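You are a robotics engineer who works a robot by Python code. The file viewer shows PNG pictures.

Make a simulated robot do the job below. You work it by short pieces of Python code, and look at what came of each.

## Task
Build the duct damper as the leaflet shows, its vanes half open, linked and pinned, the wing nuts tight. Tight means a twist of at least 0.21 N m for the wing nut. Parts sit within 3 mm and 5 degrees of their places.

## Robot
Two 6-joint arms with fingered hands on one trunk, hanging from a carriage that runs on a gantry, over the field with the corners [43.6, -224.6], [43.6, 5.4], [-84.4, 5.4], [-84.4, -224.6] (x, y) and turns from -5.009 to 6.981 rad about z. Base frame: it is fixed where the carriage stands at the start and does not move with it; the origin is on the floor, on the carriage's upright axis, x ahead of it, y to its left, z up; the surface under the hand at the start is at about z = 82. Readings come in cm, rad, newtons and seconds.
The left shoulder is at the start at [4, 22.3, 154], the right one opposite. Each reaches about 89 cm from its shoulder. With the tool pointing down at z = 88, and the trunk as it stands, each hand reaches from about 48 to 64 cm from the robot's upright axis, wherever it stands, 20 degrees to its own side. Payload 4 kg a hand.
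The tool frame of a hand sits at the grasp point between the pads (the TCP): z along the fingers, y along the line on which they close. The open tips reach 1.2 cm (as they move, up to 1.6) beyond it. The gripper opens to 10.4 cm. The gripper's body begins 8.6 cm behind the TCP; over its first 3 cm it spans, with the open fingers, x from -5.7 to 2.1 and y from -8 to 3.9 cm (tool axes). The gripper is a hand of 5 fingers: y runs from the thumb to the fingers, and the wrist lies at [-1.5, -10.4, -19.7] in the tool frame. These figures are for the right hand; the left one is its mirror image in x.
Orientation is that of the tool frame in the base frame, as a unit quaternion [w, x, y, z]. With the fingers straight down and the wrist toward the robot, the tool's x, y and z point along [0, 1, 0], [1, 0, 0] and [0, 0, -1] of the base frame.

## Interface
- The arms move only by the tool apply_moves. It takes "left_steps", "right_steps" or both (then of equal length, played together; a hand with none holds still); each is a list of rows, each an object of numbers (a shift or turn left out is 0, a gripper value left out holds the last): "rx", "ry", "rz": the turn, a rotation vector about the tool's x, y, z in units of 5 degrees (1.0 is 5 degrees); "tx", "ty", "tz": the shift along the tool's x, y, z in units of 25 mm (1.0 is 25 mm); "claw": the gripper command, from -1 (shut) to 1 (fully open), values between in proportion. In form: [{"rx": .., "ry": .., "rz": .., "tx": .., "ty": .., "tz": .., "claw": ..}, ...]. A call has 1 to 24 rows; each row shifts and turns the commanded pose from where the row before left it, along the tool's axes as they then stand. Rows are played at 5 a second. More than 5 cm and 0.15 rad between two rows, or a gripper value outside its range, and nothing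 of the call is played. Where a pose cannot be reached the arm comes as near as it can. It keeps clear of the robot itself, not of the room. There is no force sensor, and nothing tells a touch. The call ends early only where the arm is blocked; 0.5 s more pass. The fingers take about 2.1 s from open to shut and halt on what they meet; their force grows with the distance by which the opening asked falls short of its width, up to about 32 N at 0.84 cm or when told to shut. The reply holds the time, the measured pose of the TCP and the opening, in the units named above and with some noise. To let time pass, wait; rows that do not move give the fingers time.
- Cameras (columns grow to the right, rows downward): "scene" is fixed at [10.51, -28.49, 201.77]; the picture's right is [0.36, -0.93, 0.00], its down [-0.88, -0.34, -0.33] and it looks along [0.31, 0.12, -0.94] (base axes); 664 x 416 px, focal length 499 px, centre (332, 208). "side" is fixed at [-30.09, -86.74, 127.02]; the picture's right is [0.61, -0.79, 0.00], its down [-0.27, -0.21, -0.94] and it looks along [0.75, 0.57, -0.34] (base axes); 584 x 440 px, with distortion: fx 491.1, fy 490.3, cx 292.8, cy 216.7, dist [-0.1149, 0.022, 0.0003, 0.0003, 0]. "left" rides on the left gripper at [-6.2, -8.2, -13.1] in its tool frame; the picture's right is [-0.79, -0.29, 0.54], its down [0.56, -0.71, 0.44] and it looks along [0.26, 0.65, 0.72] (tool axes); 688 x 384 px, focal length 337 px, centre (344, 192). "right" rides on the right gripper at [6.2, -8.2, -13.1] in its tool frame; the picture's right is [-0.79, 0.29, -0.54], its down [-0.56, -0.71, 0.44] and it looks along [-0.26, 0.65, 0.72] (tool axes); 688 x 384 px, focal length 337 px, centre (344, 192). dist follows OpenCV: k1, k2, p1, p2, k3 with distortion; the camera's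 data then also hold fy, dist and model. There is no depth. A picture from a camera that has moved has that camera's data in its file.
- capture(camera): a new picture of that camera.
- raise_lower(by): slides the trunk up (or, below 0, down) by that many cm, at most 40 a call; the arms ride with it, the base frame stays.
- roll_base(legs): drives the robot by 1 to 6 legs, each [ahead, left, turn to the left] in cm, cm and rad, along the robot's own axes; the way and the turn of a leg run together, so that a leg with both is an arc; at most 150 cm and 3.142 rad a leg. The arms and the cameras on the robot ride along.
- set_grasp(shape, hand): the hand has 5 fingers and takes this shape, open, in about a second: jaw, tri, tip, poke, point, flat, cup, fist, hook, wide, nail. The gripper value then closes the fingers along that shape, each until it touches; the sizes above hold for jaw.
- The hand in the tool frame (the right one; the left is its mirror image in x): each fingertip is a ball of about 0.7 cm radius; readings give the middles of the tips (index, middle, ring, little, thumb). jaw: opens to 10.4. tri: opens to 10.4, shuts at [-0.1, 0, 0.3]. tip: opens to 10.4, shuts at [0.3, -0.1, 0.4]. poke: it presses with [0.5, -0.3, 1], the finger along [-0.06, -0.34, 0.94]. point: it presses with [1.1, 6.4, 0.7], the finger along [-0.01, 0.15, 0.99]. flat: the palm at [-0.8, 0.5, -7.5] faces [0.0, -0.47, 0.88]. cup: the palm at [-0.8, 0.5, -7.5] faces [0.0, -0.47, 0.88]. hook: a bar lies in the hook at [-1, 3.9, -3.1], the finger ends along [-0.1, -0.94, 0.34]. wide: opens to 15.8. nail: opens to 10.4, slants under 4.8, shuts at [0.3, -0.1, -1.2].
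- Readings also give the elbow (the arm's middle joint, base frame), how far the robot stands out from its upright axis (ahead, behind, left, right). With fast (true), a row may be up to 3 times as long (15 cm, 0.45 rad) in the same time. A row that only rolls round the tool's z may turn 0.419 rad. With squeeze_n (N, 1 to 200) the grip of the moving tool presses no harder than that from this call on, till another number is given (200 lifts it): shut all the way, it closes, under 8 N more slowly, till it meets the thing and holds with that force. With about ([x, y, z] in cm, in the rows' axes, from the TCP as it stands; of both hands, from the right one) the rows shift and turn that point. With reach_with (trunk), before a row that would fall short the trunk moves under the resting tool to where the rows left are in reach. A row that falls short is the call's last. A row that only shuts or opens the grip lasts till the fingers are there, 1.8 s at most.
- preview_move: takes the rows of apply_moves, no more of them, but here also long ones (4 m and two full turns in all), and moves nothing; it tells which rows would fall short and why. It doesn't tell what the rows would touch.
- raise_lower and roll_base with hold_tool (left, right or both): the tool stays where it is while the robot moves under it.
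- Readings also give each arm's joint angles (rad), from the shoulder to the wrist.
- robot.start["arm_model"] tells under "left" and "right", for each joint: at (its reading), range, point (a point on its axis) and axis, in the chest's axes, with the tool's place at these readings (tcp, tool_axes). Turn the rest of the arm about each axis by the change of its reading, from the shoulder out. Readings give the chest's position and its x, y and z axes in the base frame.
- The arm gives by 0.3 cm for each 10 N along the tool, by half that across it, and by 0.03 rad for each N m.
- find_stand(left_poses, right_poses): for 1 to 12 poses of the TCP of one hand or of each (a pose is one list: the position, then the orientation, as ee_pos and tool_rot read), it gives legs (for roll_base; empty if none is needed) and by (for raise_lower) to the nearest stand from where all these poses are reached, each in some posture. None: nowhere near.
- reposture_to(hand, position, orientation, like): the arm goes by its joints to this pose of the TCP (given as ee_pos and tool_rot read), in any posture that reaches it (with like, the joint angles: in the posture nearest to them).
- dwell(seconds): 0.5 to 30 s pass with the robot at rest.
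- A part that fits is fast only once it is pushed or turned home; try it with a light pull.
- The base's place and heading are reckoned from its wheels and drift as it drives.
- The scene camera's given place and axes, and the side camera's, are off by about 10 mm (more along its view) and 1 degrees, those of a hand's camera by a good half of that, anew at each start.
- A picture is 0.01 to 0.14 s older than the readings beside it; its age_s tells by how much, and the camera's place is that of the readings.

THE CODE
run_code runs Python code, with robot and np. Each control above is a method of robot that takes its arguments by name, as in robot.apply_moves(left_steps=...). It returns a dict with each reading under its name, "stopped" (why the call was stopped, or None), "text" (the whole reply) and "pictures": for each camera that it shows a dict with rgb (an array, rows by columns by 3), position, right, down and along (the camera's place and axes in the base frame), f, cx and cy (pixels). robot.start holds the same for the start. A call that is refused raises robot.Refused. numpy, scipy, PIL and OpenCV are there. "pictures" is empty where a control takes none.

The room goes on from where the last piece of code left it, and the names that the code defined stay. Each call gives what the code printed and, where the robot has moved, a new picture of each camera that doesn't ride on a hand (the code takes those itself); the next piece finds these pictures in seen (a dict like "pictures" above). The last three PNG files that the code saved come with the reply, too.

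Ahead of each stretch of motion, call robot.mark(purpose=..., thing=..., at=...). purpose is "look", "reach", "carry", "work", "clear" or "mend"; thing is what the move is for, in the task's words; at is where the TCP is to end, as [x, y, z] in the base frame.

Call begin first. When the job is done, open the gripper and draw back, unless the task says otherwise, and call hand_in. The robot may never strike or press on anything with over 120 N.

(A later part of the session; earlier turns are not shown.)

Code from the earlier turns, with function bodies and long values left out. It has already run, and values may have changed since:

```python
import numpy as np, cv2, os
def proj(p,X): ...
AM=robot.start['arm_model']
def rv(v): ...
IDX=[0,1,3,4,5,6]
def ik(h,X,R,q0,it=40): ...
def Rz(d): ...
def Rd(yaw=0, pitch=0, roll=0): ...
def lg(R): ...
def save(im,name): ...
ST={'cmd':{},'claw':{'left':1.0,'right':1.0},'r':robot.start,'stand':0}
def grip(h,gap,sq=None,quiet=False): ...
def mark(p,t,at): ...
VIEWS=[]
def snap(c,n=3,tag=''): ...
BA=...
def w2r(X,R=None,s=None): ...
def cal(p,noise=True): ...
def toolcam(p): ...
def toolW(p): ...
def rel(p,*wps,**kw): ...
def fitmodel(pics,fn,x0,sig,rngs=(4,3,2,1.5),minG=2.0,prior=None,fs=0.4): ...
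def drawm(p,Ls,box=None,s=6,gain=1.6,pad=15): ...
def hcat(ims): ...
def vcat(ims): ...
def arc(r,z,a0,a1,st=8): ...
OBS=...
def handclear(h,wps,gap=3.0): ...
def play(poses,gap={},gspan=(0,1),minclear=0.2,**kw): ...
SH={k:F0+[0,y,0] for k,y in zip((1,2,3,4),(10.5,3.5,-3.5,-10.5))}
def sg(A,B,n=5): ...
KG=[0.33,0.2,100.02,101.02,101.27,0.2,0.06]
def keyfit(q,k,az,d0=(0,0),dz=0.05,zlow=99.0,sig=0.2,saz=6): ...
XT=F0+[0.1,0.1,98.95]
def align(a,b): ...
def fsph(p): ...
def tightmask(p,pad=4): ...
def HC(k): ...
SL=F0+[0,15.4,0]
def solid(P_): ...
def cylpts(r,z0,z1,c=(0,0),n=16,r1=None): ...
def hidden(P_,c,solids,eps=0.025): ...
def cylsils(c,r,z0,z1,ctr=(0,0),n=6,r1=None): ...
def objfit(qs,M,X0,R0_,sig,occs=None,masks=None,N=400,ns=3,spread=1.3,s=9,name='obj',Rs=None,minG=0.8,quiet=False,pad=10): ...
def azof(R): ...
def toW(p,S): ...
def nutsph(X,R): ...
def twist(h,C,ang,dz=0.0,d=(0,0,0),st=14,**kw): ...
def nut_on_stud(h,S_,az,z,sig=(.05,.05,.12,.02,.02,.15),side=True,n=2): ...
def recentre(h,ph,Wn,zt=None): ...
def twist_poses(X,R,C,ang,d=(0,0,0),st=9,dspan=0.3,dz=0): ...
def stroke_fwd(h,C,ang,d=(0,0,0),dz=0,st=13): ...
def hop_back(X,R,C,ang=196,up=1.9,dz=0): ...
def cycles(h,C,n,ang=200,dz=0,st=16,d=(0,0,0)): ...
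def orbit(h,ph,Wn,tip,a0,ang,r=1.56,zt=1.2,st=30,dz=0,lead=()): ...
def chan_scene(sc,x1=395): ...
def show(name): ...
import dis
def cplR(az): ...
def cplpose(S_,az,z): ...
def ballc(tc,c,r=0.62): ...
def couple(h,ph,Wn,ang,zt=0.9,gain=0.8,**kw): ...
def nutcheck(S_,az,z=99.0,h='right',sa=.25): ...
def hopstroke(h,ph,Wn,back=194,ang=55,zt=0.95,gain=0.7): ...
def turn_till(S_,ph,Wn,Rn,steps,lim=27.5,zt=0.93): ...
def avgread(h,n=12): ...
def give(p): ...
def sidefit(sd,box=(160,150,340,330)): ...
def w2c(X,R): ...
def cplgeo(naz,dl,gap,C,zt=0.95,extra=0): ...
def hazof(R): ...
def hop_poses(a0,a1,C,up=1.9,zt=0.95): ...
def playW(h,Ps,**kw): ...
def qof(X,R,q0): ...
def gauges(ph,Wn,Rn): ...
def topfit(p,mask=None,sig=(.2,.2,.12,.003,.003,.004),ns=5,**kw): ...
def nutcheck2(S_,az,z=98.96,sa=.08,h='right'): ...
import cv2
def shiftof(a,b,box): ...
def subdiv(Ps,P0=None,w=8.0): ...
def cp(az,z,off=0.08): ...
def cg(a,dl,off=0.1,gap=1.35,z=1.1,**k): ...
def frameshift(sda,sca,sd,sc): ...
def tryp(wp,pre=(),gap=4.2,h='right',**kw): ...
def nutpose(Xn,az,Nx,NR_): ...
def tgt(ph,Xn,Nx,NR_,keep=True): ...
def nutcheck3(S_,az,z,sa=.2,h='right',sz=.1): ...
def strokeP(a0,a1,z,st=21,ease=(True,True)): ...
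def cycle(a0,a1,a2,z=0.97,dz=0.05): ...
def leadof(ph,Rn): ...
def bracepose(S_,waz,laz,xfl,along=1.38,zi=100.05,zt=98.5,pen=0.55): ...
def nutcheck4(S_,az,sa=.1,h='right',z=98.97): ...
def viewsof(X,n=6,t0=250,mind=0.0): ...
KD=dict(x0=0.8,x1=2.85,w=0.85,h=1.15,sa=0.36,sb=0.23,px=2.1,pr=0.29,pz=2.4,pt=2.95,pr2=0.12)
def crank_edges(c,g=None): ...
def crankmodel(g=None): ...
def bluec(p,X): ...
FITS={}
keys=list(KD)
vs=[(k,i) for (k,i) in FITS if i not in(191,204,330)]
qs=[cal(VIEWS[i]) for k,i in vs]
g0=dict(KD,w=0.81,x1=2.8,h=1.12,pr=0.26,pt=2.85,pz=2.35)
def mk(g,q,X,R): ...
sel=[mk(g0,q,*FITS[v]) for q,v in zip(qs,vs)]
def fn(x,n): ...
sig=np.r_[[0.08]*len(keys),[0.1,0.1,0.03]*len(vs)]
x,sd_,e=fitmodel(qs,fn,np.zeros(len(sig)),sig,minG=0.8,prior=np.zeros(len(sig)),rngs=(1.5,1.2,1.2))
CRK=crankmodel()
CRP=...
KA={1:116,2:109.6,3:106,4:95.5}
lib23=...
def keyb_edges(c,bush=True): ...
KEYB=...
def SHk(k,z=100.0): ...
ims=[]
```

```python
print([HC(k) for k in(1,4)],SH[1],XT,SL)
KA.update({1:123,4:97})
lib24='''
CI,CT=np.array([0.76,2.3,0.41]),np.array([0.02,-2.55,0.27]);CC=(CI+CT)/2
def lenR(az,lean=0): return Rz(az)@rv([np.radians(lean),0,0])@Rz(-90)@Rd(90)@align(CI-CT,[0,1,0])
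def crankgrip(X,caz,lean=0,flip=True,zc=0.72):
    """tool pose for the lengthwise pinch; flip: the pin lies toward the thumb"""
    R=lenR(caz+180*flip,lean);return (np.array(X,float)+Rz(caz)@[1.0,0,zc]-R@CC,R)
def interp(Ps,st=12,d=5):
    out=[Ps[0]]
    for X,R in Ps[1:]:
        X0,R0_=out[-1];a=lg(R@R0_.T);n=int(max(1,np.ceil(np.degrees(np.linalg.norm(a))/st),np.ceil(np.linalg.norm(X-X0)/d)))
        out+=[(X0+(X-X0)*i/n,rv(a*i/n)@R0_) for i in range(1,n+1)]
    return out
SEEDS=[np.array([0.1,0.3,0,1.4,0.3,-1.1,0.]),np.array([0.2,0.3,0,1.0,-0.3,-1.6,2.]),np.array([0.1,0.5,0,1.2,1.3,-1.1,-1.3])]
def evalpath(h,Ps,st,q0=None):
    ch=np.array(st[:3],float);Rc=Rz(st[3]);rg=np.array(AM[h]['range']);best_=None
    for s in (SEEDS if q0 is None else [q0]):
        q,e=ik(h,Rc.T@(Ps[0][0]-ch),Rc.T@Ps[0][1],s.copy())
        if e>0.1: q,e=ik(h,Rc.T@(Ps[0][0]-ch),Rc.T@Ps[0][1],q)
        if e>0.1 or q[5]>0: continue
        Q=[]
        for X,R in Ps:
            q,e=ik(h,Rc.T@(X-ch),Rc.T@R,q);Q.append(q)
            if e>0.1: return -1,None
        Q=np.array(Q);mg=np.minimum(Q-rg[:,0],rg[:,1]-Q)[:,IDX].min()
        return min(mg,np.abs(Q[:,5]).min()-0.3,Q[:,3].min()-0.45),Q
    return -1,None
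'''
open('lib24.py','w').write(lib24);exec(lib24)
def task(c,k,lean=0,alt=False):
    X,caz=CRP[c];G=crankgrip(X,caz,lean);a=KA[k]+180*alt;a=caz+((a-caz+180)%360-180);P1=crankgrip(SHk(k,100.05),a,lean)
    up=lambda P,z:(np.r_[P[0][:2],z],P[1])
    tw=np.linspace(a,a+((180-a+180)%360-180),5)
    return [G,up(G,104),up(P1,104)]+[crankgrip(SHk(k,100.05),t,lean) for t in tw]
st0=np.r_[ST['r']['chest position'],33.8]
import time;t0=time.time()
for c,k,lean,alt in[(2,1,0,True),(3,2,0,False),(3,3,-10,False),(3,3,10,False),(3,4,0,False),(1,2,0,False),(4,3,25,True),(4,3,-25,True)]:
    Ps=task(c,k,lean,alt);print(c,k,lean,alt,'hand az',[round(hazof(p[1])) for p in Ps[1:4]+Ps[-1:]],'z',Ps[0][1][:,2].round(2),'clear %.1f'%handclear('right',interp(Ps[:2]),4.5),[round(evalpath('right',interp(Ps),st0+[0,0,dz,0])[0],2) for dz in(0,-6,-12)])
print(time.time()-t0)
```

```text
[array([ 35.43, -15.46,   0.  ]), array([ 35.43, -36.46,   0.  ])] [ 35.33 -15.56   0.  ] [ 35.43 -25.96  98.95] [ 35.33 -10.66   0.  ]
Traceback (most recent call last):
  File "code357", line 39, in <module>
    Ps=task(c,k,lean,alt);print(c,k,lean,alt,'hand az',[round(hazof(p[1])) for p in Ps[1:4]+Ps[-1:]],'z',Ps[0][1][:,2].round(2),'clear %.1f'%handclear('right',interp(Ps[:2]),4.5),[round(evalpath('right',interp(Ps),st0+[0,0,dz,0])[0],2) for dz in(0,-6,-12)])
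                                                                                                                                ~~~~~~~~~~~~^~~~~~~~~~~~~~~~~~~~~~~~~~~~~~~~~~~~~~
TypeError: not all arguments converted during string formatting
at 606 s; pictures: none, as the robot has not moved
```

```python
def SHk(k,z=100.0): return HC(k)+[0,0,z]
t0=time.time()
for c,k,lean,alt in[(2,1,0,True),(3,2,0,False),(3,3,-10,False),(3,3,10,False),(3,4,0,False),(1,2,0,False),(4,3,25,True),(4,3,-25,True)]:
    Ps=task(c,k,lean,alt);print(c,k,lean,alt,'hand az',[round(hazof(p[1])) for p in Ps[1:4]+Ps[-1:]],'z',Ps[0][1][:,2].round(2),'clear',handclear('right',interp(Ps[:2]),4.5),[round(float(evalpath('right',interp(Ps),st0+[0,0,dz,0])[0]),2) for dz in(0,-6,-12)])
print(time.time()-t0)
```

```text
2 1 0 True hand az [100, 128, 128, 5] z [-0.    0.03 -1.  ] clear (0.36, 0, 4, 'rack') [0.4, 0.33, 0.28]
3 2 0 False hand az [-74, -66, -66, 5] z [ 0.   -0.03 -1.  ] clear (0.23, 6, 33, 'chan') [0.05, -1.0, -1.0]
3 3 -10 False hand az [-74, -70, -70, 4] z [-0.17 -0.06 -0.98] clear (-1.02, 21, 33, 'chan') [-1.0, -1.0, -1.0]
3 3 10 False hand az [-74, -69, -69, 5] z [ 0.17  0.01 -0.98] clear (0.58, 0, 4, 'table') [0.21, 0.08, -1.0]
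3 4 0 False hand az [-74, -78, -78, 5] z [ 0.   -0.03 -1.  ] clear (0.23, 6, 33, 'chan') [0.05, -1.0, -1.0]
1 2 0 False hand az [-33, -66, -66, 5] z [ 0.02 -0.02 -1.  ] clear (0.78, 0, 8, 'table') [-1.0, -1.0, -1.0]
4 3 25 True hand az [79, 110, 110, 4] z [-0.4   0.14 -0.91] clear (0.12, 0, 4, 'table') [-1.0, -1.0, -1.0]
4 3 -25 True hand az [79, 110, 110, 4] z [ 0.42 -0.08 -0.91] clear (-4.44, 7, 31, 'chan') [-1.0, -0.06, -1.0]
4.137578964233398
at 606 s; pictures: none, as the robot has not moved
```

```python
def linktask(az):
    R=lenR(az);R2=lenR(0);X=np.array([57.2,7.06,83.3]);Y=np.array([33.3,-26,101.8])
    return [(X,R),(np.r_[X[:2],105],R),(np.r_[Y[:2],106],R2),(Y,R2)]
T={'c1':interp(task(1,2,0,False),25,12),'c1x':interp([(p[0],p[1]) for p in task(1,2,0,True)],25,12),'c4':interp(task(4,4,25,True),25,12),'l98':interp(linktask(98),25,12),'l-82':interp(linktask(-82),25,12)}
res=[];t0=time.time()
for x in(-15,-5,5,12):
  for y in(-35,-20,-8,4):
    for z in(146,154):
      for hd in(0,25,50,75):
        st=np.array([x,y,z,hd]);m={n:evalpath('right',P_,st)[0] for n,P_ in T.items() if n!='c1x'}
        res.append((min(m['c1'],m['c4'],max(m['l98'],m['l-82'])),st,m))
res.sort(key=lambda r:-r[0]);print(time.time()-t0)
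for r_ in res[:8]: print(round(r_[0],2),r_[1],{k:round(float(v),2) for k,v in r_[2].items()})
for n in('c1','c4','l98','l-82'):
    b=sorted(res,key=lambda r:-r[2][n])[:3];print(n,[(list(map(int,r_[1])),round(float(r_[2][n]),2)) for r_ in b])
```

```text
126.1014678478241
-1 [-15 -35 146   0] {'c1': -1.0, 'c4': -1.0, 'l98': -1.0, 'l-82': -1.0}
-1 [-15 -35 146  25] {'c1': -1.0, 'c4': -1.0, 'l98': -1.0, 'l-82': -1.0}
-1 [-15 -35 146  50] {'c1': -1.0, 'c4': -1.0, 'l98': -1.0, 'l-82': -1.0}
-1 [-15 -35 146  75] {'c1': -1.0, 'c4': -1.0, 'l98': -1.0, 'l-82': -1.0}
-1 [-15 -35 154   0] {'c1': -1.0, 'c4': -1.0, 'l98': -1.0, 'l-82': -1.0}
-1 [-15 -35 154  25] {'c1': -1.0, 'c4': -1.0, 'l98': -1.0, 'l-82': -1.0}
-1 [-15 -35 154  50] {'c1': -1.0, 'c4': -1.0, 'l98': -1.0, 'l-82': -1.0}
-1 [-15 -35 154  75] {'c1': -1.0, 'c4': -1.0, 'l98': -1.0, 'l-82': -1.0}
c1 [([-15, -35, 146, 0], -1.0), ([-15, -35, 146, 25], -1.0), ([-15, -35, 146, 50], -1.0)]
c4 [([5, -20, 154, 25], 0.17), ([-5, -35, 154, 50], 0.15), ([12, -8, 154, 0], 0.09)]
l98 [([-15, -35, 146, 0], -1.0), ([-15, -35, 146, 25], -1.0), ([-15, -35, 146, 50], -1.0)]
l-82 [([-15, -35, 146, 0], -1.0), ([-15, -35, 146, 25], -1.0), ([-15, -35, 146, 50], -1.0)]
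at 606 s; pictures: none, as the robot has not moved
```

```python
lib25='''
def mir(h): return np.array([1.,1,1]) if h=='right' else np.array([-1.,1,1])
def lenR(az,lean=0,h='right'): return Rz(az)@rv([np.radians(lean),0,0])@Rz(-90)@Rd(90)@align((CI-CT)*mir(h),[0,1,0])
def crankgrip(X,caz,lean=0,flip=True,zc=0.72,h='right'):
    R=lenR(caz+180*flip,lean,h);return (np.array(X,float)+Rz(caz)@[1.0,0,zc]-R@(CC*mir(h)),R)
def task(c,k,lean=0,alt=False,h='right',flip=True):
    X,caz=CRP[c];G=crankgrip(X,caz,lean,flip,h=h);a=KA[k]+180*alt;a=caz+((a-caz+180)%360-180);P1=crankgrip(SHk(k,100.05),a,lean,flip,h=h)
    up=lambda P,z:(np.r_[P[0][:2],z],P[1])
    tw=np.linspace(a,a+((180-a+180)%360-180),3)
    return [G,up(G,104),up(P1,104)]+[crankgrip(SHk(k,100.05),t,lean,flip,h=h) for t in tw]
'''
open('lib25.py','w').write(lib25);exec(lib25)
def linktask(az,h):
    R=lenR(az,0,h);R2=lenR(0,0,h);X=np.array([57.2,7.06,83.3]);Y=np.array([33.3,-26,101.8])
    return [(X,R),(np.r_[X[:2],105],R),(np.r_[Y[:2],106],R2),(Y,R2)]
T={'c1':interp(task(1,2,0,False,'left'),30,15),'c4':interp(task(4,3,0,True,'left'),30,15),'l':interp(linktask(-82,'left'),30,15)}
print([handclear('left',interp(task(c,k,l,a,'left')[:2]),4.5) for c,k,l,a in((1,2,0,False),(4,3,0,True),(4,3,10,True),(4,3,-10,True))])
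res=[];t0=time.time()
for x in(-5,3,11,18):
  for y in(-30,-20,-10,0):
    for z in(143,149,155):
      for hd in(-50,-25,0):
        st=np.array([x,y,z,hd]);m={}
        for n in('l','c1','c4'):
            m[n]=evalpath('left',T[n],st)[0]
        res.append((min(m.values()),st,m))
res.sort(key=lambda r:-r[0]);print(time.time()-t0)
for r_ in res[:8]: print(round(r_[0],2),r_[1],{k:round(float(v),2) for k,v in r_[2].items()})
for n in T:
    b=sorted(res,key=lambda r:-r[2][n])[:4];print(n,[(list(map(int,r_[1])),round(float(r_[2][n]),2)) for r_ in b])
```

```text
[(0.78, 0, 8, 'table'), (-0.23, 9, 16, 'chan'), (0.77, 0, 8, 'table'), (-2.61, 0, 31, 'chan')]
50.978431224823
-1 [ -5 -30 143 -50] {'l': -1.0, 'c1': -1.0, 'c4': -1.0}
-1 [ -5 -30 143 -25] {'l': -1.0, 'c1': -1.0, 'c4': -1.0}
-1 [ -5 -30 143   0] {'l': -1.0, 'c1': -1.0, 'c4': -1.0}
-1 [ -5 -30 149 -50] {'l': -1.0, 'c1': -1.0, 'c4': -1.0}
-1 [ -5 -30 149 -25] {'l': -1.0, 'c1': -1.0, 'c4': -1.0}
-1 [ -5 -30 149   0] {'l': -1.0, 'c1': -1.0, 'c4': -1.0}
-1 [ -5 -30 155 -50] {'l': -1.0, 'c1': -1.0, 'c4': -1.0}
-1 [ -5 -30 155 -25] {'l': -1.0, 'c1': -1.0, 'c4': -1.0}
c1 [([-5, -30, 143, -50], -1.0), ([-5, -30, 143, -25], -1.0), ([-5, -30, 143, 0], -1.0), ([-5, -30, 149, -50], -1.0)]
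c4 [([-5, -30, 143, -50], -1.0), ([-5, -30, 143, -25], -1.0), ([-5, -30, 143, 0], -1.0), ([-5, -30, 149, -50], -1.0)]
l [([-5, -30, 143, -50], -1.0), ([-5, -30, 143, -25], -1.0), ([-5, -30, 143, 0], -1.0), ([-5, -30, 149, -50], -1.0)]
at 606 s; pictures: none, as the robot has not moved
```

```python
print(np.array(AM['left']['range']).round(2).tolist());print(np.array(AM['right']['range']).round(2).tolist())
def dbg(h,Ps,st,s):
    ch=np.array(st[:3],float);Rc=Rz(st[3]);q=s.copy()
    for i in range(3): q,e=ik(h,Rc.T@(Ps[0][0]-ch),Rc.T@Ps[0][1],q)
    for X,R in Ps:
        q,e=ik(h,Rc.T@(X-ch),Rc.T@R,q);print(X.round(0),round(hazof(R)),q.round(2),round(e,2))
dbg('left',T['c1'],[-5,-20,150,-10],SEEDS[0])
dbg('left',T['l'],[11,-20,148,-10],SEEDS[0])
```

```text
[[-1.15, 2.97], [-0.4, 2.57], [0.0, 0.0], [0.03, 2.51], [-2.86, 2.86], [-2.01, 2.01], [-3.0, 3.0]]
[[-1.15, 2.97], [-0.4, 2.57], [0.0, 0.0], [0.03, 2.51], [-2.86, 2.86], [-2.01, 2.01], [-3.0, 3.0]]
[40. 13. 83.] -15 [-0.14  0.41  0.    1.35  0.87 -0.64 -0.7 ] 0.0
[40. 13. 94.] -15 [-0.3   0.56  0.    1.75  0.75 -0.78 -0.33] 0.0
[ 40.  13. 104.] -15 [-0.43  0.86  0.    2.05  0.74 -0.8   0.05] 0.0
[ 39.   2. 104.] -26 [-0.25  0.38  0.    2.16  0.59 -1.22 -0.31] 0.0
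[ 37. -10. 104.] -37 [-0.14 -0.12  0.    2.14  0.33 -1.5  -0.7 ] 0.0
[ 35. -21. 104.] -48 [-0.07 -0.4   0.    2.01  0.04 -1.56 -1.04] 6.77
[ 35. -21. 101.] -48 [-0.09 -0.4   0.    1.94  0.08 -1.47 -1.04] 4.67
[ 35. -22. 101.] -31 [-0.17 -0.4   0.    1.98 -0.12 -1.28 -0.87] 10.82
[ 35. -22. 101.] -13 [-0.23 -0.4   0.    2.   -0.37 -1.09 -0.67] 17.41
[ 35. -22. 101.] 4 [-0.26 -0.4   0.    1.96 -0.68 -0.9  -0.39] 23.68
[ 34. -22. 101.] 22 [-0.3  -0.4   0.    1.86 -1.08 -0.75  0.09] 26.38
[57.  7. 83.] -60 [ 0.09  0.39  0.    1.22  1.09 -1.18 -1.46] 0.01
[57.  7. 94.] -60 [-0.04  0.54  0.    1.67  1.14 -1.29 -1.13] 0.0
[ 57.   7. 105.] -60 [-0.08  0.78  0.    1.96  1.29 -1.31 -0.84] 0.0
[ 49.  -4. 105.] -33 [-0.3   0.14  0.    2.37  0.47 -1.46 -0.45] 0.01
[ 41. -15. 106.] -5 [-0.55 -0.17  0.    2.49 -2.86  1.33 -3.  ] 13.0
[ 33. -26. 106.] 22 [-1.15 -0.4   0.    2.39 -2.82  0.71 -3.  ] 15.95
[ 33. -26. 102.] 22 [-1.15 -0.4   0.    2.27 -2.86  0.55 -3.  ] 15.83
at 606 s; pictures: none, as the robot has not moved
```

```python
def marg(h,X,R,st,q0=None):
    ch=np.array(st[:3],float);Rc=Rz(st[3]);rg=np.array(AM[h]['range']);Xl,Rl=Rc.T@(X-ch),Rc.T@R
    sh=np.array([4,22.3*(1 if h=='left' else -1),-1.]);w=Xl+Rl@(np.array([-1.5,-10.4,-19.7])*mir(h))-sh
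    if not 30<np.linalg.norm(w)<66: return -1,None
    yaw=np.degrees(np.arctan2(Rl[1,1],Rl[0,1]))*(1 if h=='right' else -1)
    seeds=([q0] if q0 is not None else [])+[np.array([0.1,0.4,0,1.4,np.clip(np.radians(yaw)*0.7,-0.3,1.6),-1.1,np.clip(0.8-np.radians(yaw)*1.1,-2.2,2.6)])]
    for s in seeds:
        q,e=ik(h,Xl,Rl,s.copy())
        if e<0.1 and q[5]<0: return min(np.minimum(q-rg[:,0],rg[:,1]-q)[IDX].min(),-q[5]-0.3,q[3]-0.45),q
    return -1,None
AZ=np.arange(-180,180,30)
def table(h,st):
    o={}
    for c in(1,4):
        X,caz=CRP[c]
        for d_ in(0,90,180,270):
            az=(caz+d_+180)%360-180
            ln=0 if c==1 else {(180,'right'):25,(180,'left'):10,(0,'right'):-10,(0,'left'):-25,(270,'right'):0,(270,'left'):0}.get((d_,h))
            if ln is None: continue
            o['c%d'%c,d_]=marg(h,X+Rz(caz)@[1,0,0.9],lenR(az,ln,h),st)[0]
    for az in(98,-82): o['l',az]=marg(h,np.array([57.2,7.06,83.6]),lenR(az,0,h),st)[0]
    if max(o.values())<0: return o
    for k in(1,2,3,4):
        q=None
        for az in AZ:
            m,q=marg(h,SHk(k,101.1),lenR(az,0,h),st,q);o[k,az]=m
    return o
TB={};t0=time.time()
for h,hds in(('right',(20,50,80,110)),('left',(-60,-30,0,30))):
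  for x in(-14,-2,10):
    for y in(-45,-30,-15,0):
      for z in(146,155):
        for hd in hds: TB[h,x,y,z,hd]=table(h,[x,y,z,hd])
print(time.time()-t0)
def rng(o,k,a0,a1):
    n=int(abs(a1-a0)/10)+2;return min(o.get((k,int((np.round(a/30)*30+180)%360-180)),-1) for a in np.linspace(a0,a1,n))
def bestc(o,c,k):
    b=(-1,None)
    for d_ in(0,90,180,270):
        for a in(KA[k],KA[k]+180): 
            m=min(o.get(('c%d'%c,d_),-1),rng(o,k,a+d_,180+d_))
            if m>b[0]: b=(round(float(m),2),(d_,round(a)))
    return b
out=[]
for s,o in TB.items():
    b1=max((bestc(o,1,k)+(k,) for k in(1,2,3,4)),key=lambda r:r[0]);b4=max((bestc(o,4,k)+(k,) for k in(1,2,3,4)),key=lambda r:r[0])
    bl=min(max(o['l',98],o['l',-82]),max(min(o.get((2,a),-1),o.get((3,a),-1)) for a in(0,-180)))
    out.append((s,b1,b4,round(float(bl),2)))
for key in(lambda r:min(r[1][0],r[2][0],r[3]),lambda r:min(r[1][0],r[2][0]),lambda r:r[3]):
    print()
    for r_ in sorted(out,key=key,reverse=True)[:5]: print(r_)
```

```text
218.77763557434082

(('right', 10, -15, 155, 50), (0.12, (0, 110), 2), (0.12, (0, 110), 2), 0.23)
(('left', -2, -15, 155, -60), (0.2, (90, 110), 2), (0.24, (0, 290), 2), 0.07)
(('right', 10, -30, 155, 80), (0.23, (0, 123), 1), (0.05, (270, 290), 2), 0.09)
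(('right', 10, 0, 155, 20), (0.04, (0, 106), 3), (0.21, (270, 123), 1), 0.08)
(('left', 10, -30, 155, -60), (0.01, (270, 123), 1), (0.11, (0, 277), 4), 0.22)

(('left', -14, -15, 146, -60), (0.26, (90, 106), 3), (0.28, (180, 106), 3), -1.0)
(('left', -2, -15, 155, -60), (0.2, (90, 110), 2), (0.24, (0, 290), 2), 0.07)
(('right', 10, -15, 155, 50), (0.12, (0, 110), 2), (0.12, (0, 110), 2), 0.23)
(('left', -2, -45, 146, 0), (0.11, (270, 123), 1), (0.17, (180, 123), 1), -1.0)
(('left', 10, -45, 155, 0), (0.1, (270, 123), 1), (0.18, (180, 123), 1), -1.0)

(('right', 10, -15, 155, 50), (0.12, (0, 110), 2), (0.12, (0, 110), 2), 0.23)
(('left', 10, -30, 155, -60), (0.01, (270, 123), 1), (0.11, (0, 277), 4), 0.22)
(('left', -14, 0, 146, -60), (0.34, (90, 123), 1), (-1, None, 1), 0.17)
(('right', 10, -30, 155, 80), (0.23, (0, 123), 1), (0.05, (270, 290), 2), 0.09)
(('right', 10, 0, 155, 20), (0.04, (0, 106), 3), (0.21, (270, 123), 1), 0.08)
at 606 s; pictures: none, as the robot has not moved
```

```python
o=TB['right',10,-15,155,50]
print({k:round(float(v),2) for k,v in o.items() if isinstance(k[0],str)})
for k in(1,2,3,4): print(k,[round(float(o[k,a]),2) for a in AZ])
print(AZ)
def pathmarg(h,Ps,st,show_=False):
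    m,q=marg(h,*Ps[0],st)
    if q is None: return -1
    ch=np.array(st[:3],float);Rc=Rz(st[3]);rg=np.array(AM[h]['range']);Q=[]
    for X,R in Ps:
        q,e=ik(h,Rc.T@(X-ch),Rc.T@R,q);Q.append(q)
        if show_: print(X.round(0),round(hazof(R)),q.round(2),round(e,2))
        if e>0.1 and not show_: return -1
    Q=np.array(Q);return round(float(min(np.minimum(Q-rg[:,0],rg[:,1]-Q)[:,IDX].min(),np.abs(Q[:,5]).min()-0.3,Q[:,3].min()-0.45)),2)
for nm,Ps in(('c1 L1 a',task(1,2,0,False,flip=False)),('c1 L2 a',task(1,2,0,False)),('c4 L1 alt',task(4,3,0,True,flip=False)),('c4 L2 alt',task(4,3,25,True)),('c4 L2 a',task(4,3,25,False))):
    print(nm,handclear('right',interp(Ps[:2]),4.5),[pathmarg('right',interp(Ps,25,12),st) for st in([10,-15,155,50],[8,-12,155,50],[6,-10,153,45],[10,-20,155,60],[6,-18,152,60],[5,-25,152,70],[2,-12,150,50])])
```

```text
{('c1', 0): 0.22, ('c1', 90): -1.0, ('c1', 180): -1.0, ('c1', 270): 0.01, ('c4', 0): 0.19, ('c4', 180): 0.37, ('c4', 270): 0.6, ('l', 98): 0.42, ('l', -82): -1.0}
1 [0.01, -1.0, -1.0, -1.0, -1.0, -1.0, -1.0, -1.0, 0.02, 0.2, 0.2, 0.25]
2 [0.23, -1.0, -1.0, -1.0, -1.0, -1.0, -1.0, 0.04, 0.02, 0.03, 0.12, 0.22]
3 [0.24, -1.0, -1.0, 0.12, -1.0, -1.0, -1.0, -1.0, -1.0, -1.0, -1.0, 0.04]
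4 [-1.0, 0.2, -1.0, 0.18, 0.14, -1.0, -1.0, -1.0, -1.0, -1.0, -1.0, -1.0]
[-180 -150 -120  -90  -60  -30    0   30   60   90  120  150]
c1 L1 a (0.78, 0, 8, 'table') [0.06, -1, -1, 0.05, -1, -1, -1]
c1 L2 a (0.78, 0, 8, 'table') [-1, -1, -1, -1, -1, -1, -1]
c4 L1 alt (0.14, 95, 26, 'chan') [-1, -1, -1, -1, -1, -1, -1]
c4 L2 alt (0.12, 0, 4, 'table') [-1, -1, -1, -1, -1, -1, -1]
c4 L2 a (0.12, 0, 4, 'table') [-1, -1, -1, -1, -1, -1, -1]
at 606 s; pictures: none, as the robot has not moved
```

```python
def table2(h,x,y,hd):
    o={}
    def bz(X,R,zs): return max((round(float(marg(h,X,R,[x,y,z,hd])[0]),2),z) for z in zs)
    zs=(141,147,153,159)
    for c,d_,ln in((1,0,0),(1,180,0),(1,270,0),(4,0,0),(4,180,25)):
        X,caz=CRP[c];o['c%d'%c,d_]=bz(X+Rz(caz)@[1,0,0.9],lenR(caz+d_,ln,h),zs)
    o['l']=bz(np.array([57.2,7.06,83.6]),lenR(98,0,h),zs)
    if min(o['l'][0],max(o['c1',0][0],o['c1',180][0],o['c1',270][0]))<0.05: return o
    for k in(2,3):
        q=None;row=[]
        for az in AZ: m,q=marg(h,SHk(k,101.1),lenR(az,0,h),[x,y,162,hd],q);row.append(round(float(m),2))
        o[k]=row
    return o
T2={};t0=time.time()
for x in(-12,-5,2,9):
  for y in(-20,-8,3):
    for hd in(15,35,55,75,95): T2[x,y,hd]=table2('right',x,y,hd)
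print(time.time()-t0,AZ)
for s,o in T2.items():
    if 2 in o: print(s,{(k[0]+'/%d'%k[1] if isinstance(k,tuple) else k):v[0] for k,v in o.items() if k not in(2,3) and v[0]>0},'\n    ',' '.join('%3d'%(100*v) if v>0 else '  .' for v in o[2]),'|',' '.join('%3d'%(100*v) if v>0 else '  .' for v in o[3]))
```

```text
48.681655406951904 [-180 -150 -120  -90  -60  -30    0   30   60   90  120  150]
(-12, -20, 75) {'c1/0': 0.75, 'c1/180': 0.36, 'c1/270': 0.56, 'c4/180': 0.31, 'l': 0.51} 
      42  55  25   .  25  46  30  17   .   .   5  26 |  25  36  30   .  30  27  14   2   .   .   .  14
(-12, -20, 95) {'c1/0': 0.56, 'c1/180': 0.4, 'c1/270': 0.5, 'c4/0': 0.08, 'l': 0.16} 
       1   5  11  17   .  12   2   .   .   .   .   . |   .   .   .   2   .   .   .   .   .   .   .   .
(-12, -8, 55) {'c1/0': 0.52, 'c1/180': 0.26, 'c1/270': 0.44, 'c4/0': 0.22, 'c4/180': 0.5, 'l': 0.45} 
      52  21   .  13  38  50  35  11   .   .  34  56 |  57  34   .  22  49  33  19   3   .   .  28  44
(-12, -8, 75) {'c1/0': 0.79, 'c1/180': 0.45, 'c1/270': 0.47, 'c4/0': 0.03, 'l': 0.33} 
      16  23  28   .  24  15   3   .   .   .   .   8 |   9  10  12   .   9   1   .   .   .   .   .   6
(-12, 3, 55) {'c1/0': 0.64, 'c1/180': 0.38, 'c1/270': 0.48, 'c4/0': 0.29, 'c4/180': 0.39, 'l': 0.61} 
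      51  28   .  18  39  24  11   3   .   .  26  40 |  31  14   .  13  22  10   .   .   .   .  28  40
(-12, 3, 75) {'c1/0': 0.63, 'c1/180': 0.6, 'c1/270': 0.26, 'l': 0.3} 
       8   6   5   .   2   .   .   .   .   .   .   8 |   .   .   .   .   .   .   .   .   .   .   .   8
(-5, -20, 55) {'c1/0': 0.44, 'c1/270': 0.2, 'c4/0': 0.13, 'c4/180': 0.49, 'l': 0.54} 
      35   1   .   3  31  28  35  31  14  21  47  67 |  50  12   .   7  35  41  37  19   .   .  28  49
(-5, -20, 75) {'c1/0': 0.77, 'c1/180': 0.29, 'c1/270': 0.47, 'c4/0': 0.1, 'c4/180': 0.3, 'l': 0.42} 
      32  48  19   .  23  42  28  15   .   .   .  17 |  14  27  37   .  35  25  11   1   .   .   .   4
(-5, -20, 95) {'c1/0': 0.5, 'c1/180': 0.33, 'c1/270': 0.61, 'c4/0': 0.22, 'l': 0.19} 
       .   2  12  21   1  16   5   .   .   .   .   . |   .   .   .   5   .   2   .   .   .   .   .   .
(-5, -8, 35) {'c1/0': 0.25, 'c1/270': 0.06, 'c4/0': 0.22, 'c4/180': 0.79, 'l': 0.4} 
       7   .   .  19  31  34  45  23  23  44  73  42 |  16   .   .  21  47  52  40   7   3  26  62  53
(-5, -8, 55) {'c1/0': 0.59, 'c1/180': 0.17, 'c1/270': 0.3, 'c4/0': 0.17, 'c4/180': 0.45, 'l': 0.7} 
      54  24   1  12  40  41  26  12   .   .  18  37 |  37  44   4  20  39  25  11   2   .   .  11  24
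(-5, -8, 75) {'c1/0': 0.73, 'c1/180': 0.41, 'c1/270': 0.51, 'c4/0': 0.19, 'c4/180': 0.12, 'l': 0.33} 
       5  14  24   .  24  13   2   .   .   .   .   . |   .   1   7   .   8   .   .   .   .   .   .   .
(-5, -8, 95) {'c1/0': 0.35, 'c1/180': 0.48, 'c1/270': 0.32, 'c4/0': 0.09, 'l': 0.19} 
       .   .   .   .   .   .   .   .   .   .   .   . |   .   .   .   .   .   .   .   .   .   .   .   .
(-5, 3, 35) {'c1/0': 0.43, 'c1/180': 0.07, 'c1/270': 0.22, 'c4/0': 0.34, 'c4/180': 0.76, 'l': 0.67} 
      22   1   3  24  56  49  34   .   .  20  56  57 |  32   7  13  32  53  36  21   .   .  26  51  63
(-5, 3, 55) {'c1/0': 0.68, 'c1/180': 0.28, 'c1/270': 0.47, 'c4/0': 0.2, 'c4/180': 0.46, 'l': 0.56} 
      28  38   5  15  30  16   4   .   .   .   8  18 |  20  24   3   8  14   3   .   .   .   .   8  15
(-5, 3, 75) {'c1/0': 0.6, 'c1/180': 0.47, 'c1/270': 0.32, 'l': 0.36} 
       .   .   .   .   .   .   .   .   .   .   .   . |   .   .   .   .   .   .   .   .   .   .   .   .
(2, -20, 55) {'c1/0': 0.33, 'c1/270': 0.08, 'c4/0': 0.06, 'c4/180': 0.43, 'l': 0.61} 
      34   .   .   7  14  11  17  21  10  24  39  55 |  52  11   .  11  25  23  27  13   .   3  22  37
(2, -20, 75) {'c1/0': 0.71, 'c1/180': 0.24, 'c1/270': 0.31, 'c4/0': 0.04, 'c4/180': 0.34, 'l': 0.41} 
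      28  44  10   .  28  23  24  12   .   .   .  13 |  10  24  27   .  33  21   8   .   .   .   .   .
(2, -8, 35) {'c1/0': 0.18, 'c1/270': 0.01, 'c4/0': 0.31, 'c4/180': 0.71, 'l': 0.44} 
       9   .   .  24  18  21  32  13  19  39  55  49 |  22   .   .  25  35  40  28   .   .  17  42  60
(2, -8, 55) {'c1/0': 0.49, 'c1/180': 0.1, 'c1/270': 0.16, 'c4/0': 0.11, 'c4/180': 0.39, 'l': 0.68} 
      41  24   .  15  34  31  18   8   .   .  10  24 |  24  36   5  22  30  17   5   .   .   .   .  10
(2, -8, 75) {'c1/0': 0.73, 'c1/180': 0.28, 'c1/270': 0.37, 'c4/0': 0.24, 'l': 0.26} 
       .  11  22   .  21  11   .   .   .   .   .   . |   .   .   6   .   6   .   .   .   .   .   .   .
(2, 3, 15) {'c1/0': 0.07, 'c4/0': 0.33, 'c4/180': 0.63, 'l': 0.29} 
       .   .  10  27  27  35  31  26  40  69  54  15 |   .   .  11  40  47  55  23  10  24  64  60  21
(2, 3, 35) {'c1/0': 0.35, 'c1/180': 0.02, 'c1/270': 0.13, 'c4/0': 0.39, 'c4/180': 0.68, 'l': 0.66} 
      31   3   3  27  46  35  22   .   .   7  35  53 |  46  18   6  35  38  23  11   .   .  13  27  43
(2, 3, 55) {'c1/0': 0.67, 'c1/180': 0.16, 'c1/270': 0.26, 'c4/0': 0.17, 'c4/180': 0.36, 'l': 0.47} 
      15  26   7  17  22   9   .   .   .   .   .   5 |   5  11   8   9   8   .   .   .   .   .   .   .
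(2, 3, 75) {'c1/0': 0.55, 'c1/180': 0.34, 'c1/270': 0.32, 'c4/0': 0.03, 'l': 0.23} 
       .   .   .   .   .   .   .   .   .   .   .   . |   .   .   .   .   .   .   .   .   .   .   .   .
(9, -20, 55) {'c1/0': 0.24, 'c1/270': 0.07, 'c4/0': 0.04, 'c4/180': 0.33, 'l': 0.49} 
      31   .   .   6   .   .   1   8   3  22  31  46 |  44   9   .  16   6   5  15   6   .   7  15  28
(9, -20, 75) {'c1/0': 0.53, 'c1/180': 0.12, 'c1/270': 0.22, 'c4/0': 0.05, 'c4/180': 0.18, 'l': 0.46} 
      26  37   6   3   8   1   5   8   .   .   3  12 |   9  23  20   1  13   7   4   .   .   .   .   .
(9, -8, 35) {'c1/0': 0.12, 'c4/0': 0.29, 'c4/180': 0.63, 'l': 0.37} 
      11   .   4  10   5   9  22   .  13  26  39  53 |  27   .   5  27  22  27  16   .   .  13  25  42
(9, -8, 55) {'c1/0': 0.36, 'c1/270': 0.04, 'c4/0': 0.05, 'c4/180': 0.42, 'l': 0.7} 
      31  21   .  24  14  14   9   1   .   .   4  16 |  15  27   .  27  21   8   .   .   .   .   .   2
(9, -8, 75) {'c1/0': 0.64, 'c1/180': 0.16, 'c1/270': 0.2, 'c4/0': 0.22, 'c4/180': 0.17, 'l': 0.14} 
       .  11  21   .  17   7   .   .   .   .   .   . |   .   .   5   .   4   .   .   .   .   .   .   .
(9, 3, 15) {'c1/0': 0.05, 'c4/0': 0.3, 'c4/180': 0.7, 'l': 0.25} 
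       .   .  13  21  21  28  18  14  28  48  65  21 |   1   .  13  40  42  37  11   .   9  42  61  32
(9, 3, 35) {'c1/0': 0.29, 'c1/270': 0.04, 'c4/0': 0.34, 'c4/180': 0.64, 'l': 0.6} 
      38   7   8  36  33  21  10   .   .   1  18  35 |  36  23   4  37  24  11   1   .   .   2  10  23
(9, 3, 55) {'c1/0': 0.52, 'c1/180': 0.11, 'c1/270': 0.12, 'c4/0': 0.08, 'c4/180': 0.44, 'l': 0.43} 
       7  18   2  22  14   2   .   .   .   .   .   . |   .   4   5   9   2   .   .   .   .   .   .   .
(9, 3, 75) {'c1/0': 0.54, 'c1/180': 0.22, 'c1/270': 0.22, 'c4/0': 0.05, 'l': 0.1} 
       .   .   .   .   .   .   .   .   .   .   .   . |   .   .   .   .   .   .   .   .   .   .   .   .
at 606 s; pictures: none, as the robot has not moved
```

```python
OBS['studL']=(34.4,36.3,-12.2,-9.1,98,100.75);OBS['studR']=(34.7,35.9,-43.1,-39.8,98,100.75)
X,caz=CRP[2];G=crankgrip(X,caz)
Xc,Rc=ST['cmd']['right']
wp=[w2r(np.array([29,-7,105.5]),lenR(20)),w2r(G[0]+[0.5,-1.5,14],lenR(75)),w2r(G[0]+[0,0,6.5],G[1]),w2r(G[0]+[0,0,3.3],G[1])]
P3,Q=tryp(wp,gap=4.8);print(Q[::3].round(2))
mark('reach','blue crank',P3[-1][0])
r=play({'right':P3},gap={'right':4.8},gspan=(0.1,0.6),squeeze_n=8)
def crank_on_table(h,X,caz,sig=(.25,.25,.1,.004,.004,.04),N=1500):
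    ph=snap(h,3);q=cal(ph)
    X,R,im=objfit([q],CRK,X,Rz(caz),sig,occs=[toW(ph,fsph(ph)+[0,0,0,0.05])],masks=[tightmask(ph,2)],name='crank',N=N,ns=4,pad=25,minG=0.8,s=7);save(im,'a.png')
    Xw,Rw=toolW(ph);print('crank',X,'az %.1f'%azof(R),'line in crank frame',[(R.T@(Xw+Rw@x-X)).round(2) for x in(CI,CT)],'tips',ph['tips'][0],ph['tips'][4]);return ph,X,R
ph,Xk,Rk=crank_on_table('right',X,caz)
```

```text
right max err 0.00 margins [1.05 0.24 0.71 1.58 0.91 1.36] min|q5| 0.93 max dq 0.19 end [ 0.16  0.04  0.    1.09  0.72 -0.93 -1.27]
21 rows
right clearance 2.96 row 20 sphere 4 rack
[[-0.01 -0.15  0.    1.34 -1.28 -1.09  1.64]
 [-0.08 -0.16  0.    1.57 -0.95 -0.96  1.12]
 [-0.09 -0.13  0.    1.76 -0.52 -1.03  0.57]
 [-0.1  -0.09  0.    1.8  -0.19 -1.03  0.17]
 [-0.1  -0.04  0.    1.76  0.11 -1.   -0.24]
 [-0.06  0.    0.    1.66  0.39 -1.04 -0.65]
 [ 0.1   0.04  0.    1.27  0.66 -1.03 -1.16]]
right t=610.1 pos [23.71 -0.13 86.96] err [0.14 0.18 0.45] rot err(deg) [ 0.54  0.04 -0.92] gap 4.77 
crank moved [ 0.12 -0.12  0.03] [ 0.04 -0.03 -0.85] sd [0.02 0.02 0.05] [0.19 0.2  0.23] q 0.88 [10.3 10.3 10.3 10.3]
crank [23.22  0.32 82.18] az -85.5 line in crank frame [array([-1.74, -0.01,  4.53]), array([ 3.17, -0.01,  4.49])] tips [0.78 2.92 0.34] [-0.01 -3.18  0.31]
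at 610 s; pictures: scene, side, a.png
```

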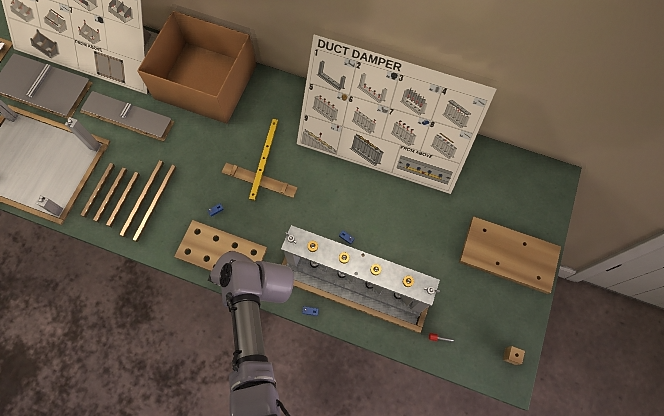

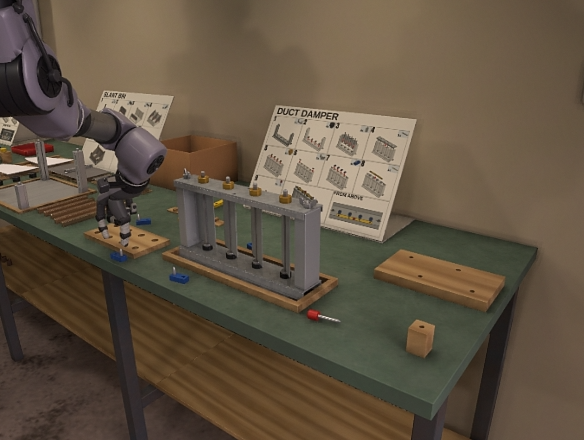

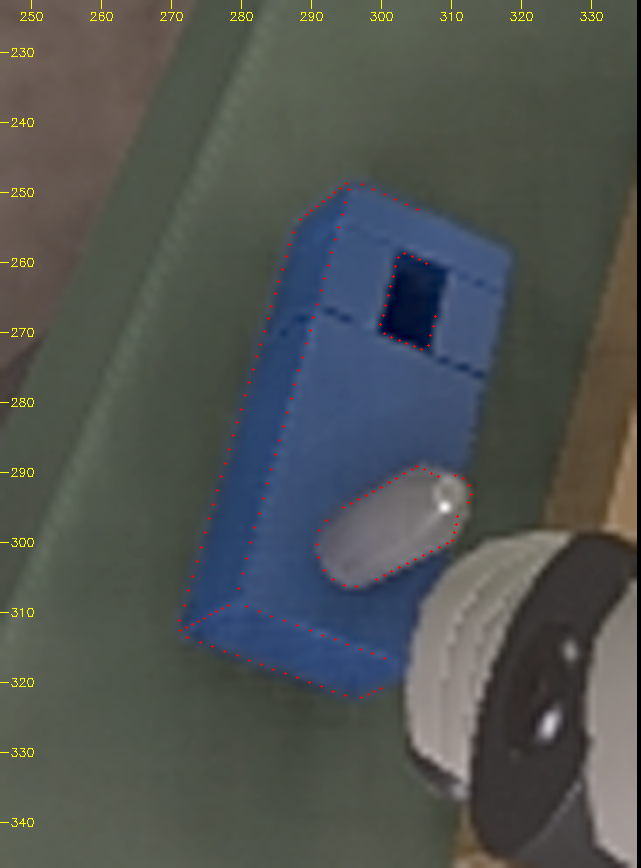

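```python
G=crankgrip(Xk,azof(Rk),zc=0.85)
mark('reach','blue crank',G[0])
r=rel(ph,G,n=5,minclear=-1)
ph,Xk,Rk=crank_on_table('right',Xk,azof(Rk),sig=(.15,.15,.15,.004,.004,.02),N=800)
```

```text
right clearance 0.18 row 4 sphere 5 rack
right t=611.5 pos [23.75 -0.38 83.26] err [0.14 0.21 0.41] rot err(deg) [ 0.7  -0.08 -0.74] gap 4.78 
crank moved [0.02 0.06 0.07] [0.01 0.01 0.3 ] sd [0.04 0.05 0.11] [0.23 0.23 0.34] q 0.92 [10.3 10.3 10.2 10.2]
crank [23.23  0.39 82.24] az -85.2 line in crank frame [array([-1.57, -0.03,  0.81]), array([ 3.34, -0.06,  0.8 ])] tips [0.78 2.92 0.34] [-0.07 -3.14  0.31]
at 612 s; pictures: scene, side, a.png
```

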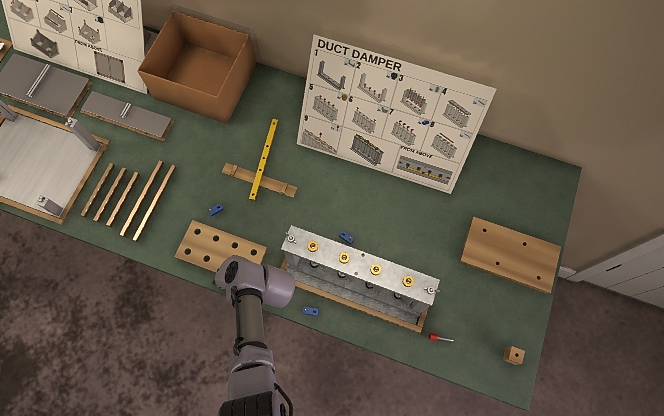

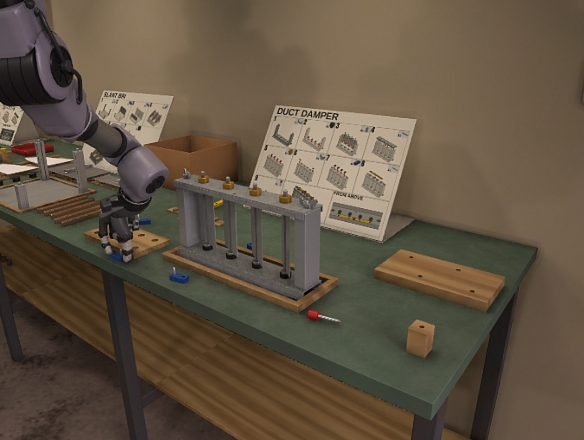

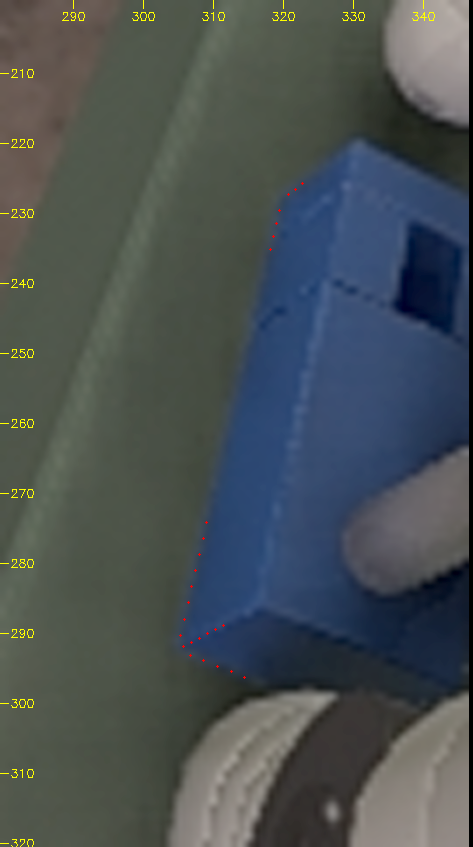

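```python
def palmmask(p):
    m=np.zeros(p['rgb'].shape[:2],bool);m[:,378:]=True;return m
def crank_on_table(h,X,caz,sig=(.25,.25,.1,.004,.004,.04),N=1500):
    ph=snap(h,3);q=cal(ph)
    X,R,im=objfit([q],CRK,X,Rz(caz),sig,occs=[toW(ph,fsph(ph)+[0,0,0,0.05])],masks=[palmmask(ph)],name='crank',N=N,ns=4,pad=25,minG=0.8,s=7);save(im,'a.png')
    Xw,Rw=toolW(ph);print('crank',X,'az %.1f'%azof(R),'line in crank frame',[(R.T@(Xw+Rw@x-X)).round(2) for x in(CI,CT)],'tips',ph['tips'][0],ph['tips'][4]);return ph,X,R
ph,Xk,Rk=crank_on_table('right',Xk,azof(Rk),sig=(.15,.15,.15,.004,.004,.02),N=800)
```

```text
crank moved [-0.05 -0.05  0.1 ] [ 0.03 -0.15 -0.14] sd [0.02 0.02 0.03] [0.18 0.19 0.19] q 0.93 [10.3 10.3 10.3 10.3]
crank [23.18  0.34 82.34] az -85.4 line in crank frame [array([-1.61,  0.02,  0.71]), array([ 3.3, -0. ,  0.7])] tips [0.78 2.92 0.34] [-0.07 -3.14  0.31]
at 612 s; pictures: a.png
```

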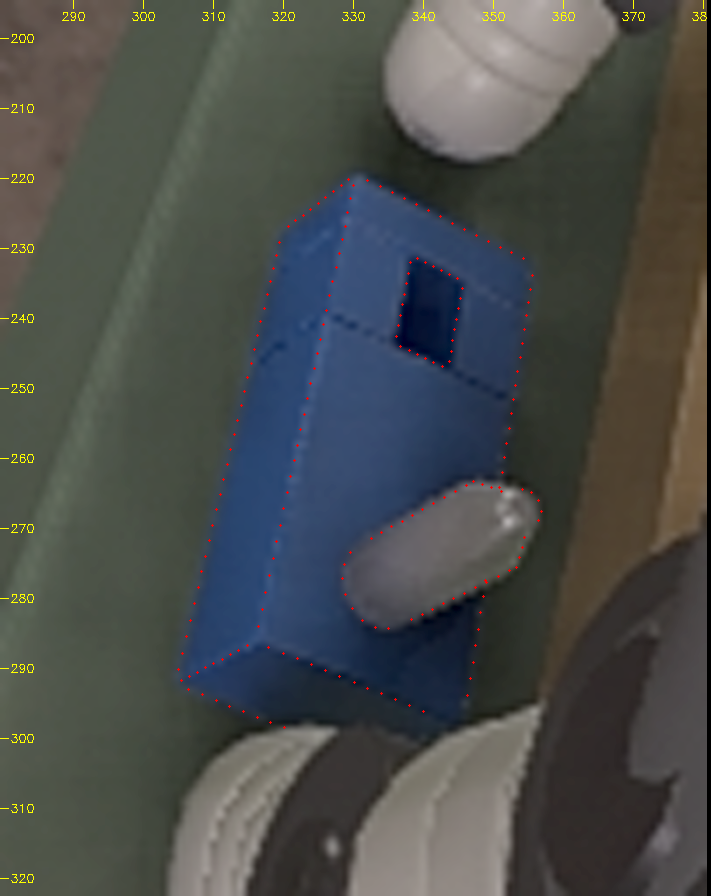

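```python
def crank_inhand(p,Kx,KR,sig=(.08,.08,.06,.025,.025,.03),N=400,ns=3,**kw):
    Kx,KR,im=objfit([toolcam(p)],CRK,Kx,KR,sig,occs=[fsph(p)+[0,0,0,0.05]],masks=[palmmask(p)],name='crank',pad=22,N=N,ns=ns,s=7,**kw);t=p['tips']
    print('tips in crank frame',[(KR.T@(x-Kx)).round(2) for x in t[[0,4]]]);return Kx,KR,im
Xw,Rw=toolW(ph);Kx=Rw.T@(Xk-Xw);KR=Rw.T@Rk
r=grip('right',2.6,8)
ph=snap('right',3);Kx,KR,im=crank_inhand(ph,Kx,KR,sig=(.1,.15,.08,.025,.025,.03));save(im,'a.png');print(Kx,KR,(Rw@KR)[:,2])
```

```text
right t=612.6 pos [23.64 -0.47 83.19] err [0.03 0.12 0.34] rot err(deg) [ 0.36 -0.07 -0.85] gap 3.23 
tips [[0.69, 2.09, 0.41], [-0.98, -0.4, -5.15], [-2.67, -0.77, -6.01], [-4.11, -1.03, -6.49], [0.04, -2.54, 0.35]]
crank moved [-0.01  0.06 -0.1 ] [-0.96 -0.78 -0.87] sd [0.02 0.03 0.04] [0.33 0.35 0.22] q 0.93 [10.2 10.2 10.2]
tips in crank frame [array([-1.34,  0.06,  0.57]), array([ 3.33, -0.08,  0.56])]
[0.52 0.75 0.96] [[-0.17 -0.99  0.02]
 [-0.99  0.17  0.01]
 [-0.02 -0.01 -1.  ]] [-0.02 -0.02  1.  ]
at 613 s; pictures: scene, side, a.png
```

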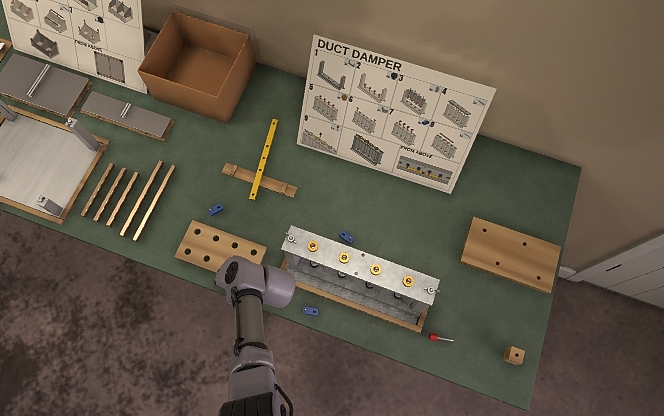

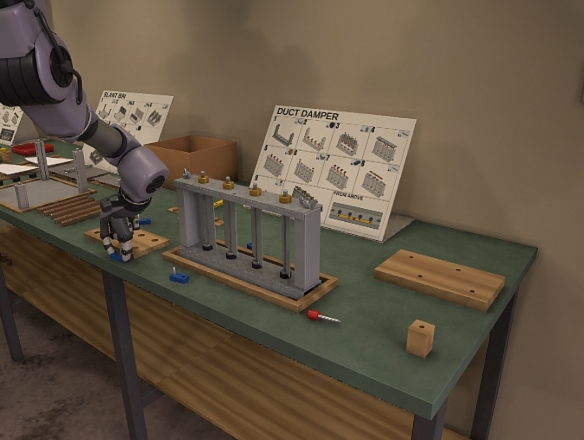

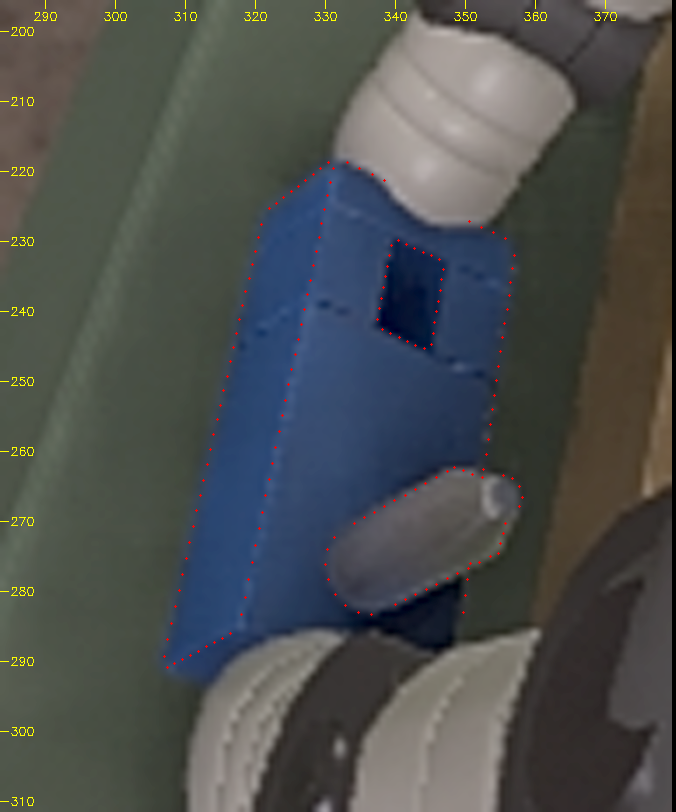

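```python
def crankpose(Xn,az,Kx,KR,tilt=None):
    R=Rz(az)@KR.T;return (np.array(Xn,float)-R@Kx,R)
Xw,Rw=toolW(ph);k=1;ka=KA[k]+180
T_=crankpose(SHk(k,102.9)+[0.15,0,0],ka,Kx,KR)
wp=[w2r(Xw+[-0.1,0,2.5],Rw),w2r(Xw+[0,-0.5,9],Rw),w2r(np.array([26,-5,102]),Rz(12)@Rw),w2r(np.array([31,-12,106]),T_[1]),w2r(T_[0]+[-0.3,0.3,0.9],T_[1]),w2r(*T_)]
P3,Q=tryp(wp,gap=3.4,v=2.7);print(Q[-1])
mark('carry','blue crank',P3[-1][0])
r=play({'right':P3})
def crankmask(p,Kx,KR,grow=3):
    tc=toolcam(p);m=np.zeros(p['rgb'].shape[:2],np.uint8);g=KD
    for P_ in([[x,y,z] for x in(-g['x0'],g['x1']) for y in(g['w'],-g['w']) for z in(0,g['h'])],cylpts(0.3,g['h'],g['pt'],(g['px'],0))):
        uv=proj(tc,np.array(P_)@KR.T+Kx);cv2.fillConvexPoly(m,cv2.convexHull(uv.round().astype(np.int32)),1)
    return cv2.dilate(m,np.ones((2*grow+1,2*grow+1),np.uint8))>0
def look_crank(k,kaz,Kx,KR,sig=(.04,.04,.04,.015,.015,.02),saz=.1,h='right',sk=.15):
    ph=snap(h,4);Kx,KR,im=crank_inhand(ph,Kx,KR,sig=sig,N=200,ns=2);cm=crankmask(ph,Kx,KR)
    im2=topfit(ph,tightmask(ph,7)|cm,sig=(.25,.25,.15,.004,.004,.005),ns=8);q=cal(ph)
    X,R,im3=objfit([q],KEYB,SHk(k,99.95),Rz(kaz),(sk,sk,.08,.003,.003,saz),occs=[toW(ph,fsph(ph)+[0,0,0,0.1])],masks=[cm|palmmask(ph)],N=1200,ns=4,name='key',s=7,pad=12)
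    Xw,Rw=toolW(ph);Wk=Xw+Rw@Kx;Rk=Rw@KR
    print('key',X-SHk(k),'az %.1f'%azof(R),'| slot - key',Wk-X,'axis',Rk[:,2],'crank az %.1f'%azof(Rk),'diff %.1f'%((azof(Rk)-azof(R)+90)%180-90))
    save(hcat([im,im3]),'a.png');save(im2,'b.png');return ph,Kx,KR,X,azof(R)
ph,Kx,KR,Xkey,kaz=look_crank(k,KA[k],Kx,KR,sig=(.06,.06,.06,.04,.04,.03))
```

```text
right max err 0.01 margins [1.21 0.44 0.85 1.72 0.39 1.49] min|q5| 0.86 max dq 0.17 end [ 0.35  0.51  0.    1.23  1.13 -1.61 -1.51]
16 rows
right clearance 0.73 row 0 sphere 4 rack
[ 0.35  0.51  0.    1.23  1.13 -1.61 -1.51]
right clearance 0.73 row 0 sphere 4 rack
right t=616.3 pos [ 36.1  -15.92 104.13] err [-0.26 -0.11  0.29] rot err(deg) [ 0.66 -0.13 -0.96] gap 3.04 
crank moved [-0.02  0.07  0.07] [1.24 0.35 0.22] sd [0.01 0.03 0.04] [0.39 0.39 0.23] q 0.89 [11.6 11.5]
tips in crank frame [array([-1.27,  0.02,  0.68]), array([3.27, 0.01, 0.55])]
cam nudge [-0.09  0.1  -0.04] [0.04 0.07 0.23] sd [0.07 0.07 0.06] rms 0.31 q 0.71 [10.   9.9  9.9  9.8  7.9]
key moved [-0.03  0.04  0.01] [ 0.01 -0.04  3.12] sd [0.01 0.04 0.06] [0.17 0.17 1.83] q 0.92 [11.5 11.5 11.5 11.5]
key [-0.03  0.04 -0.04] az 126.1 | slot - key [-0.15  0.01  3.09] axis [-0.    0.01  1.  ] crank az -58.0 diff -4.1
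at 616 s; pictures: scene, side, a.png, b.png
```

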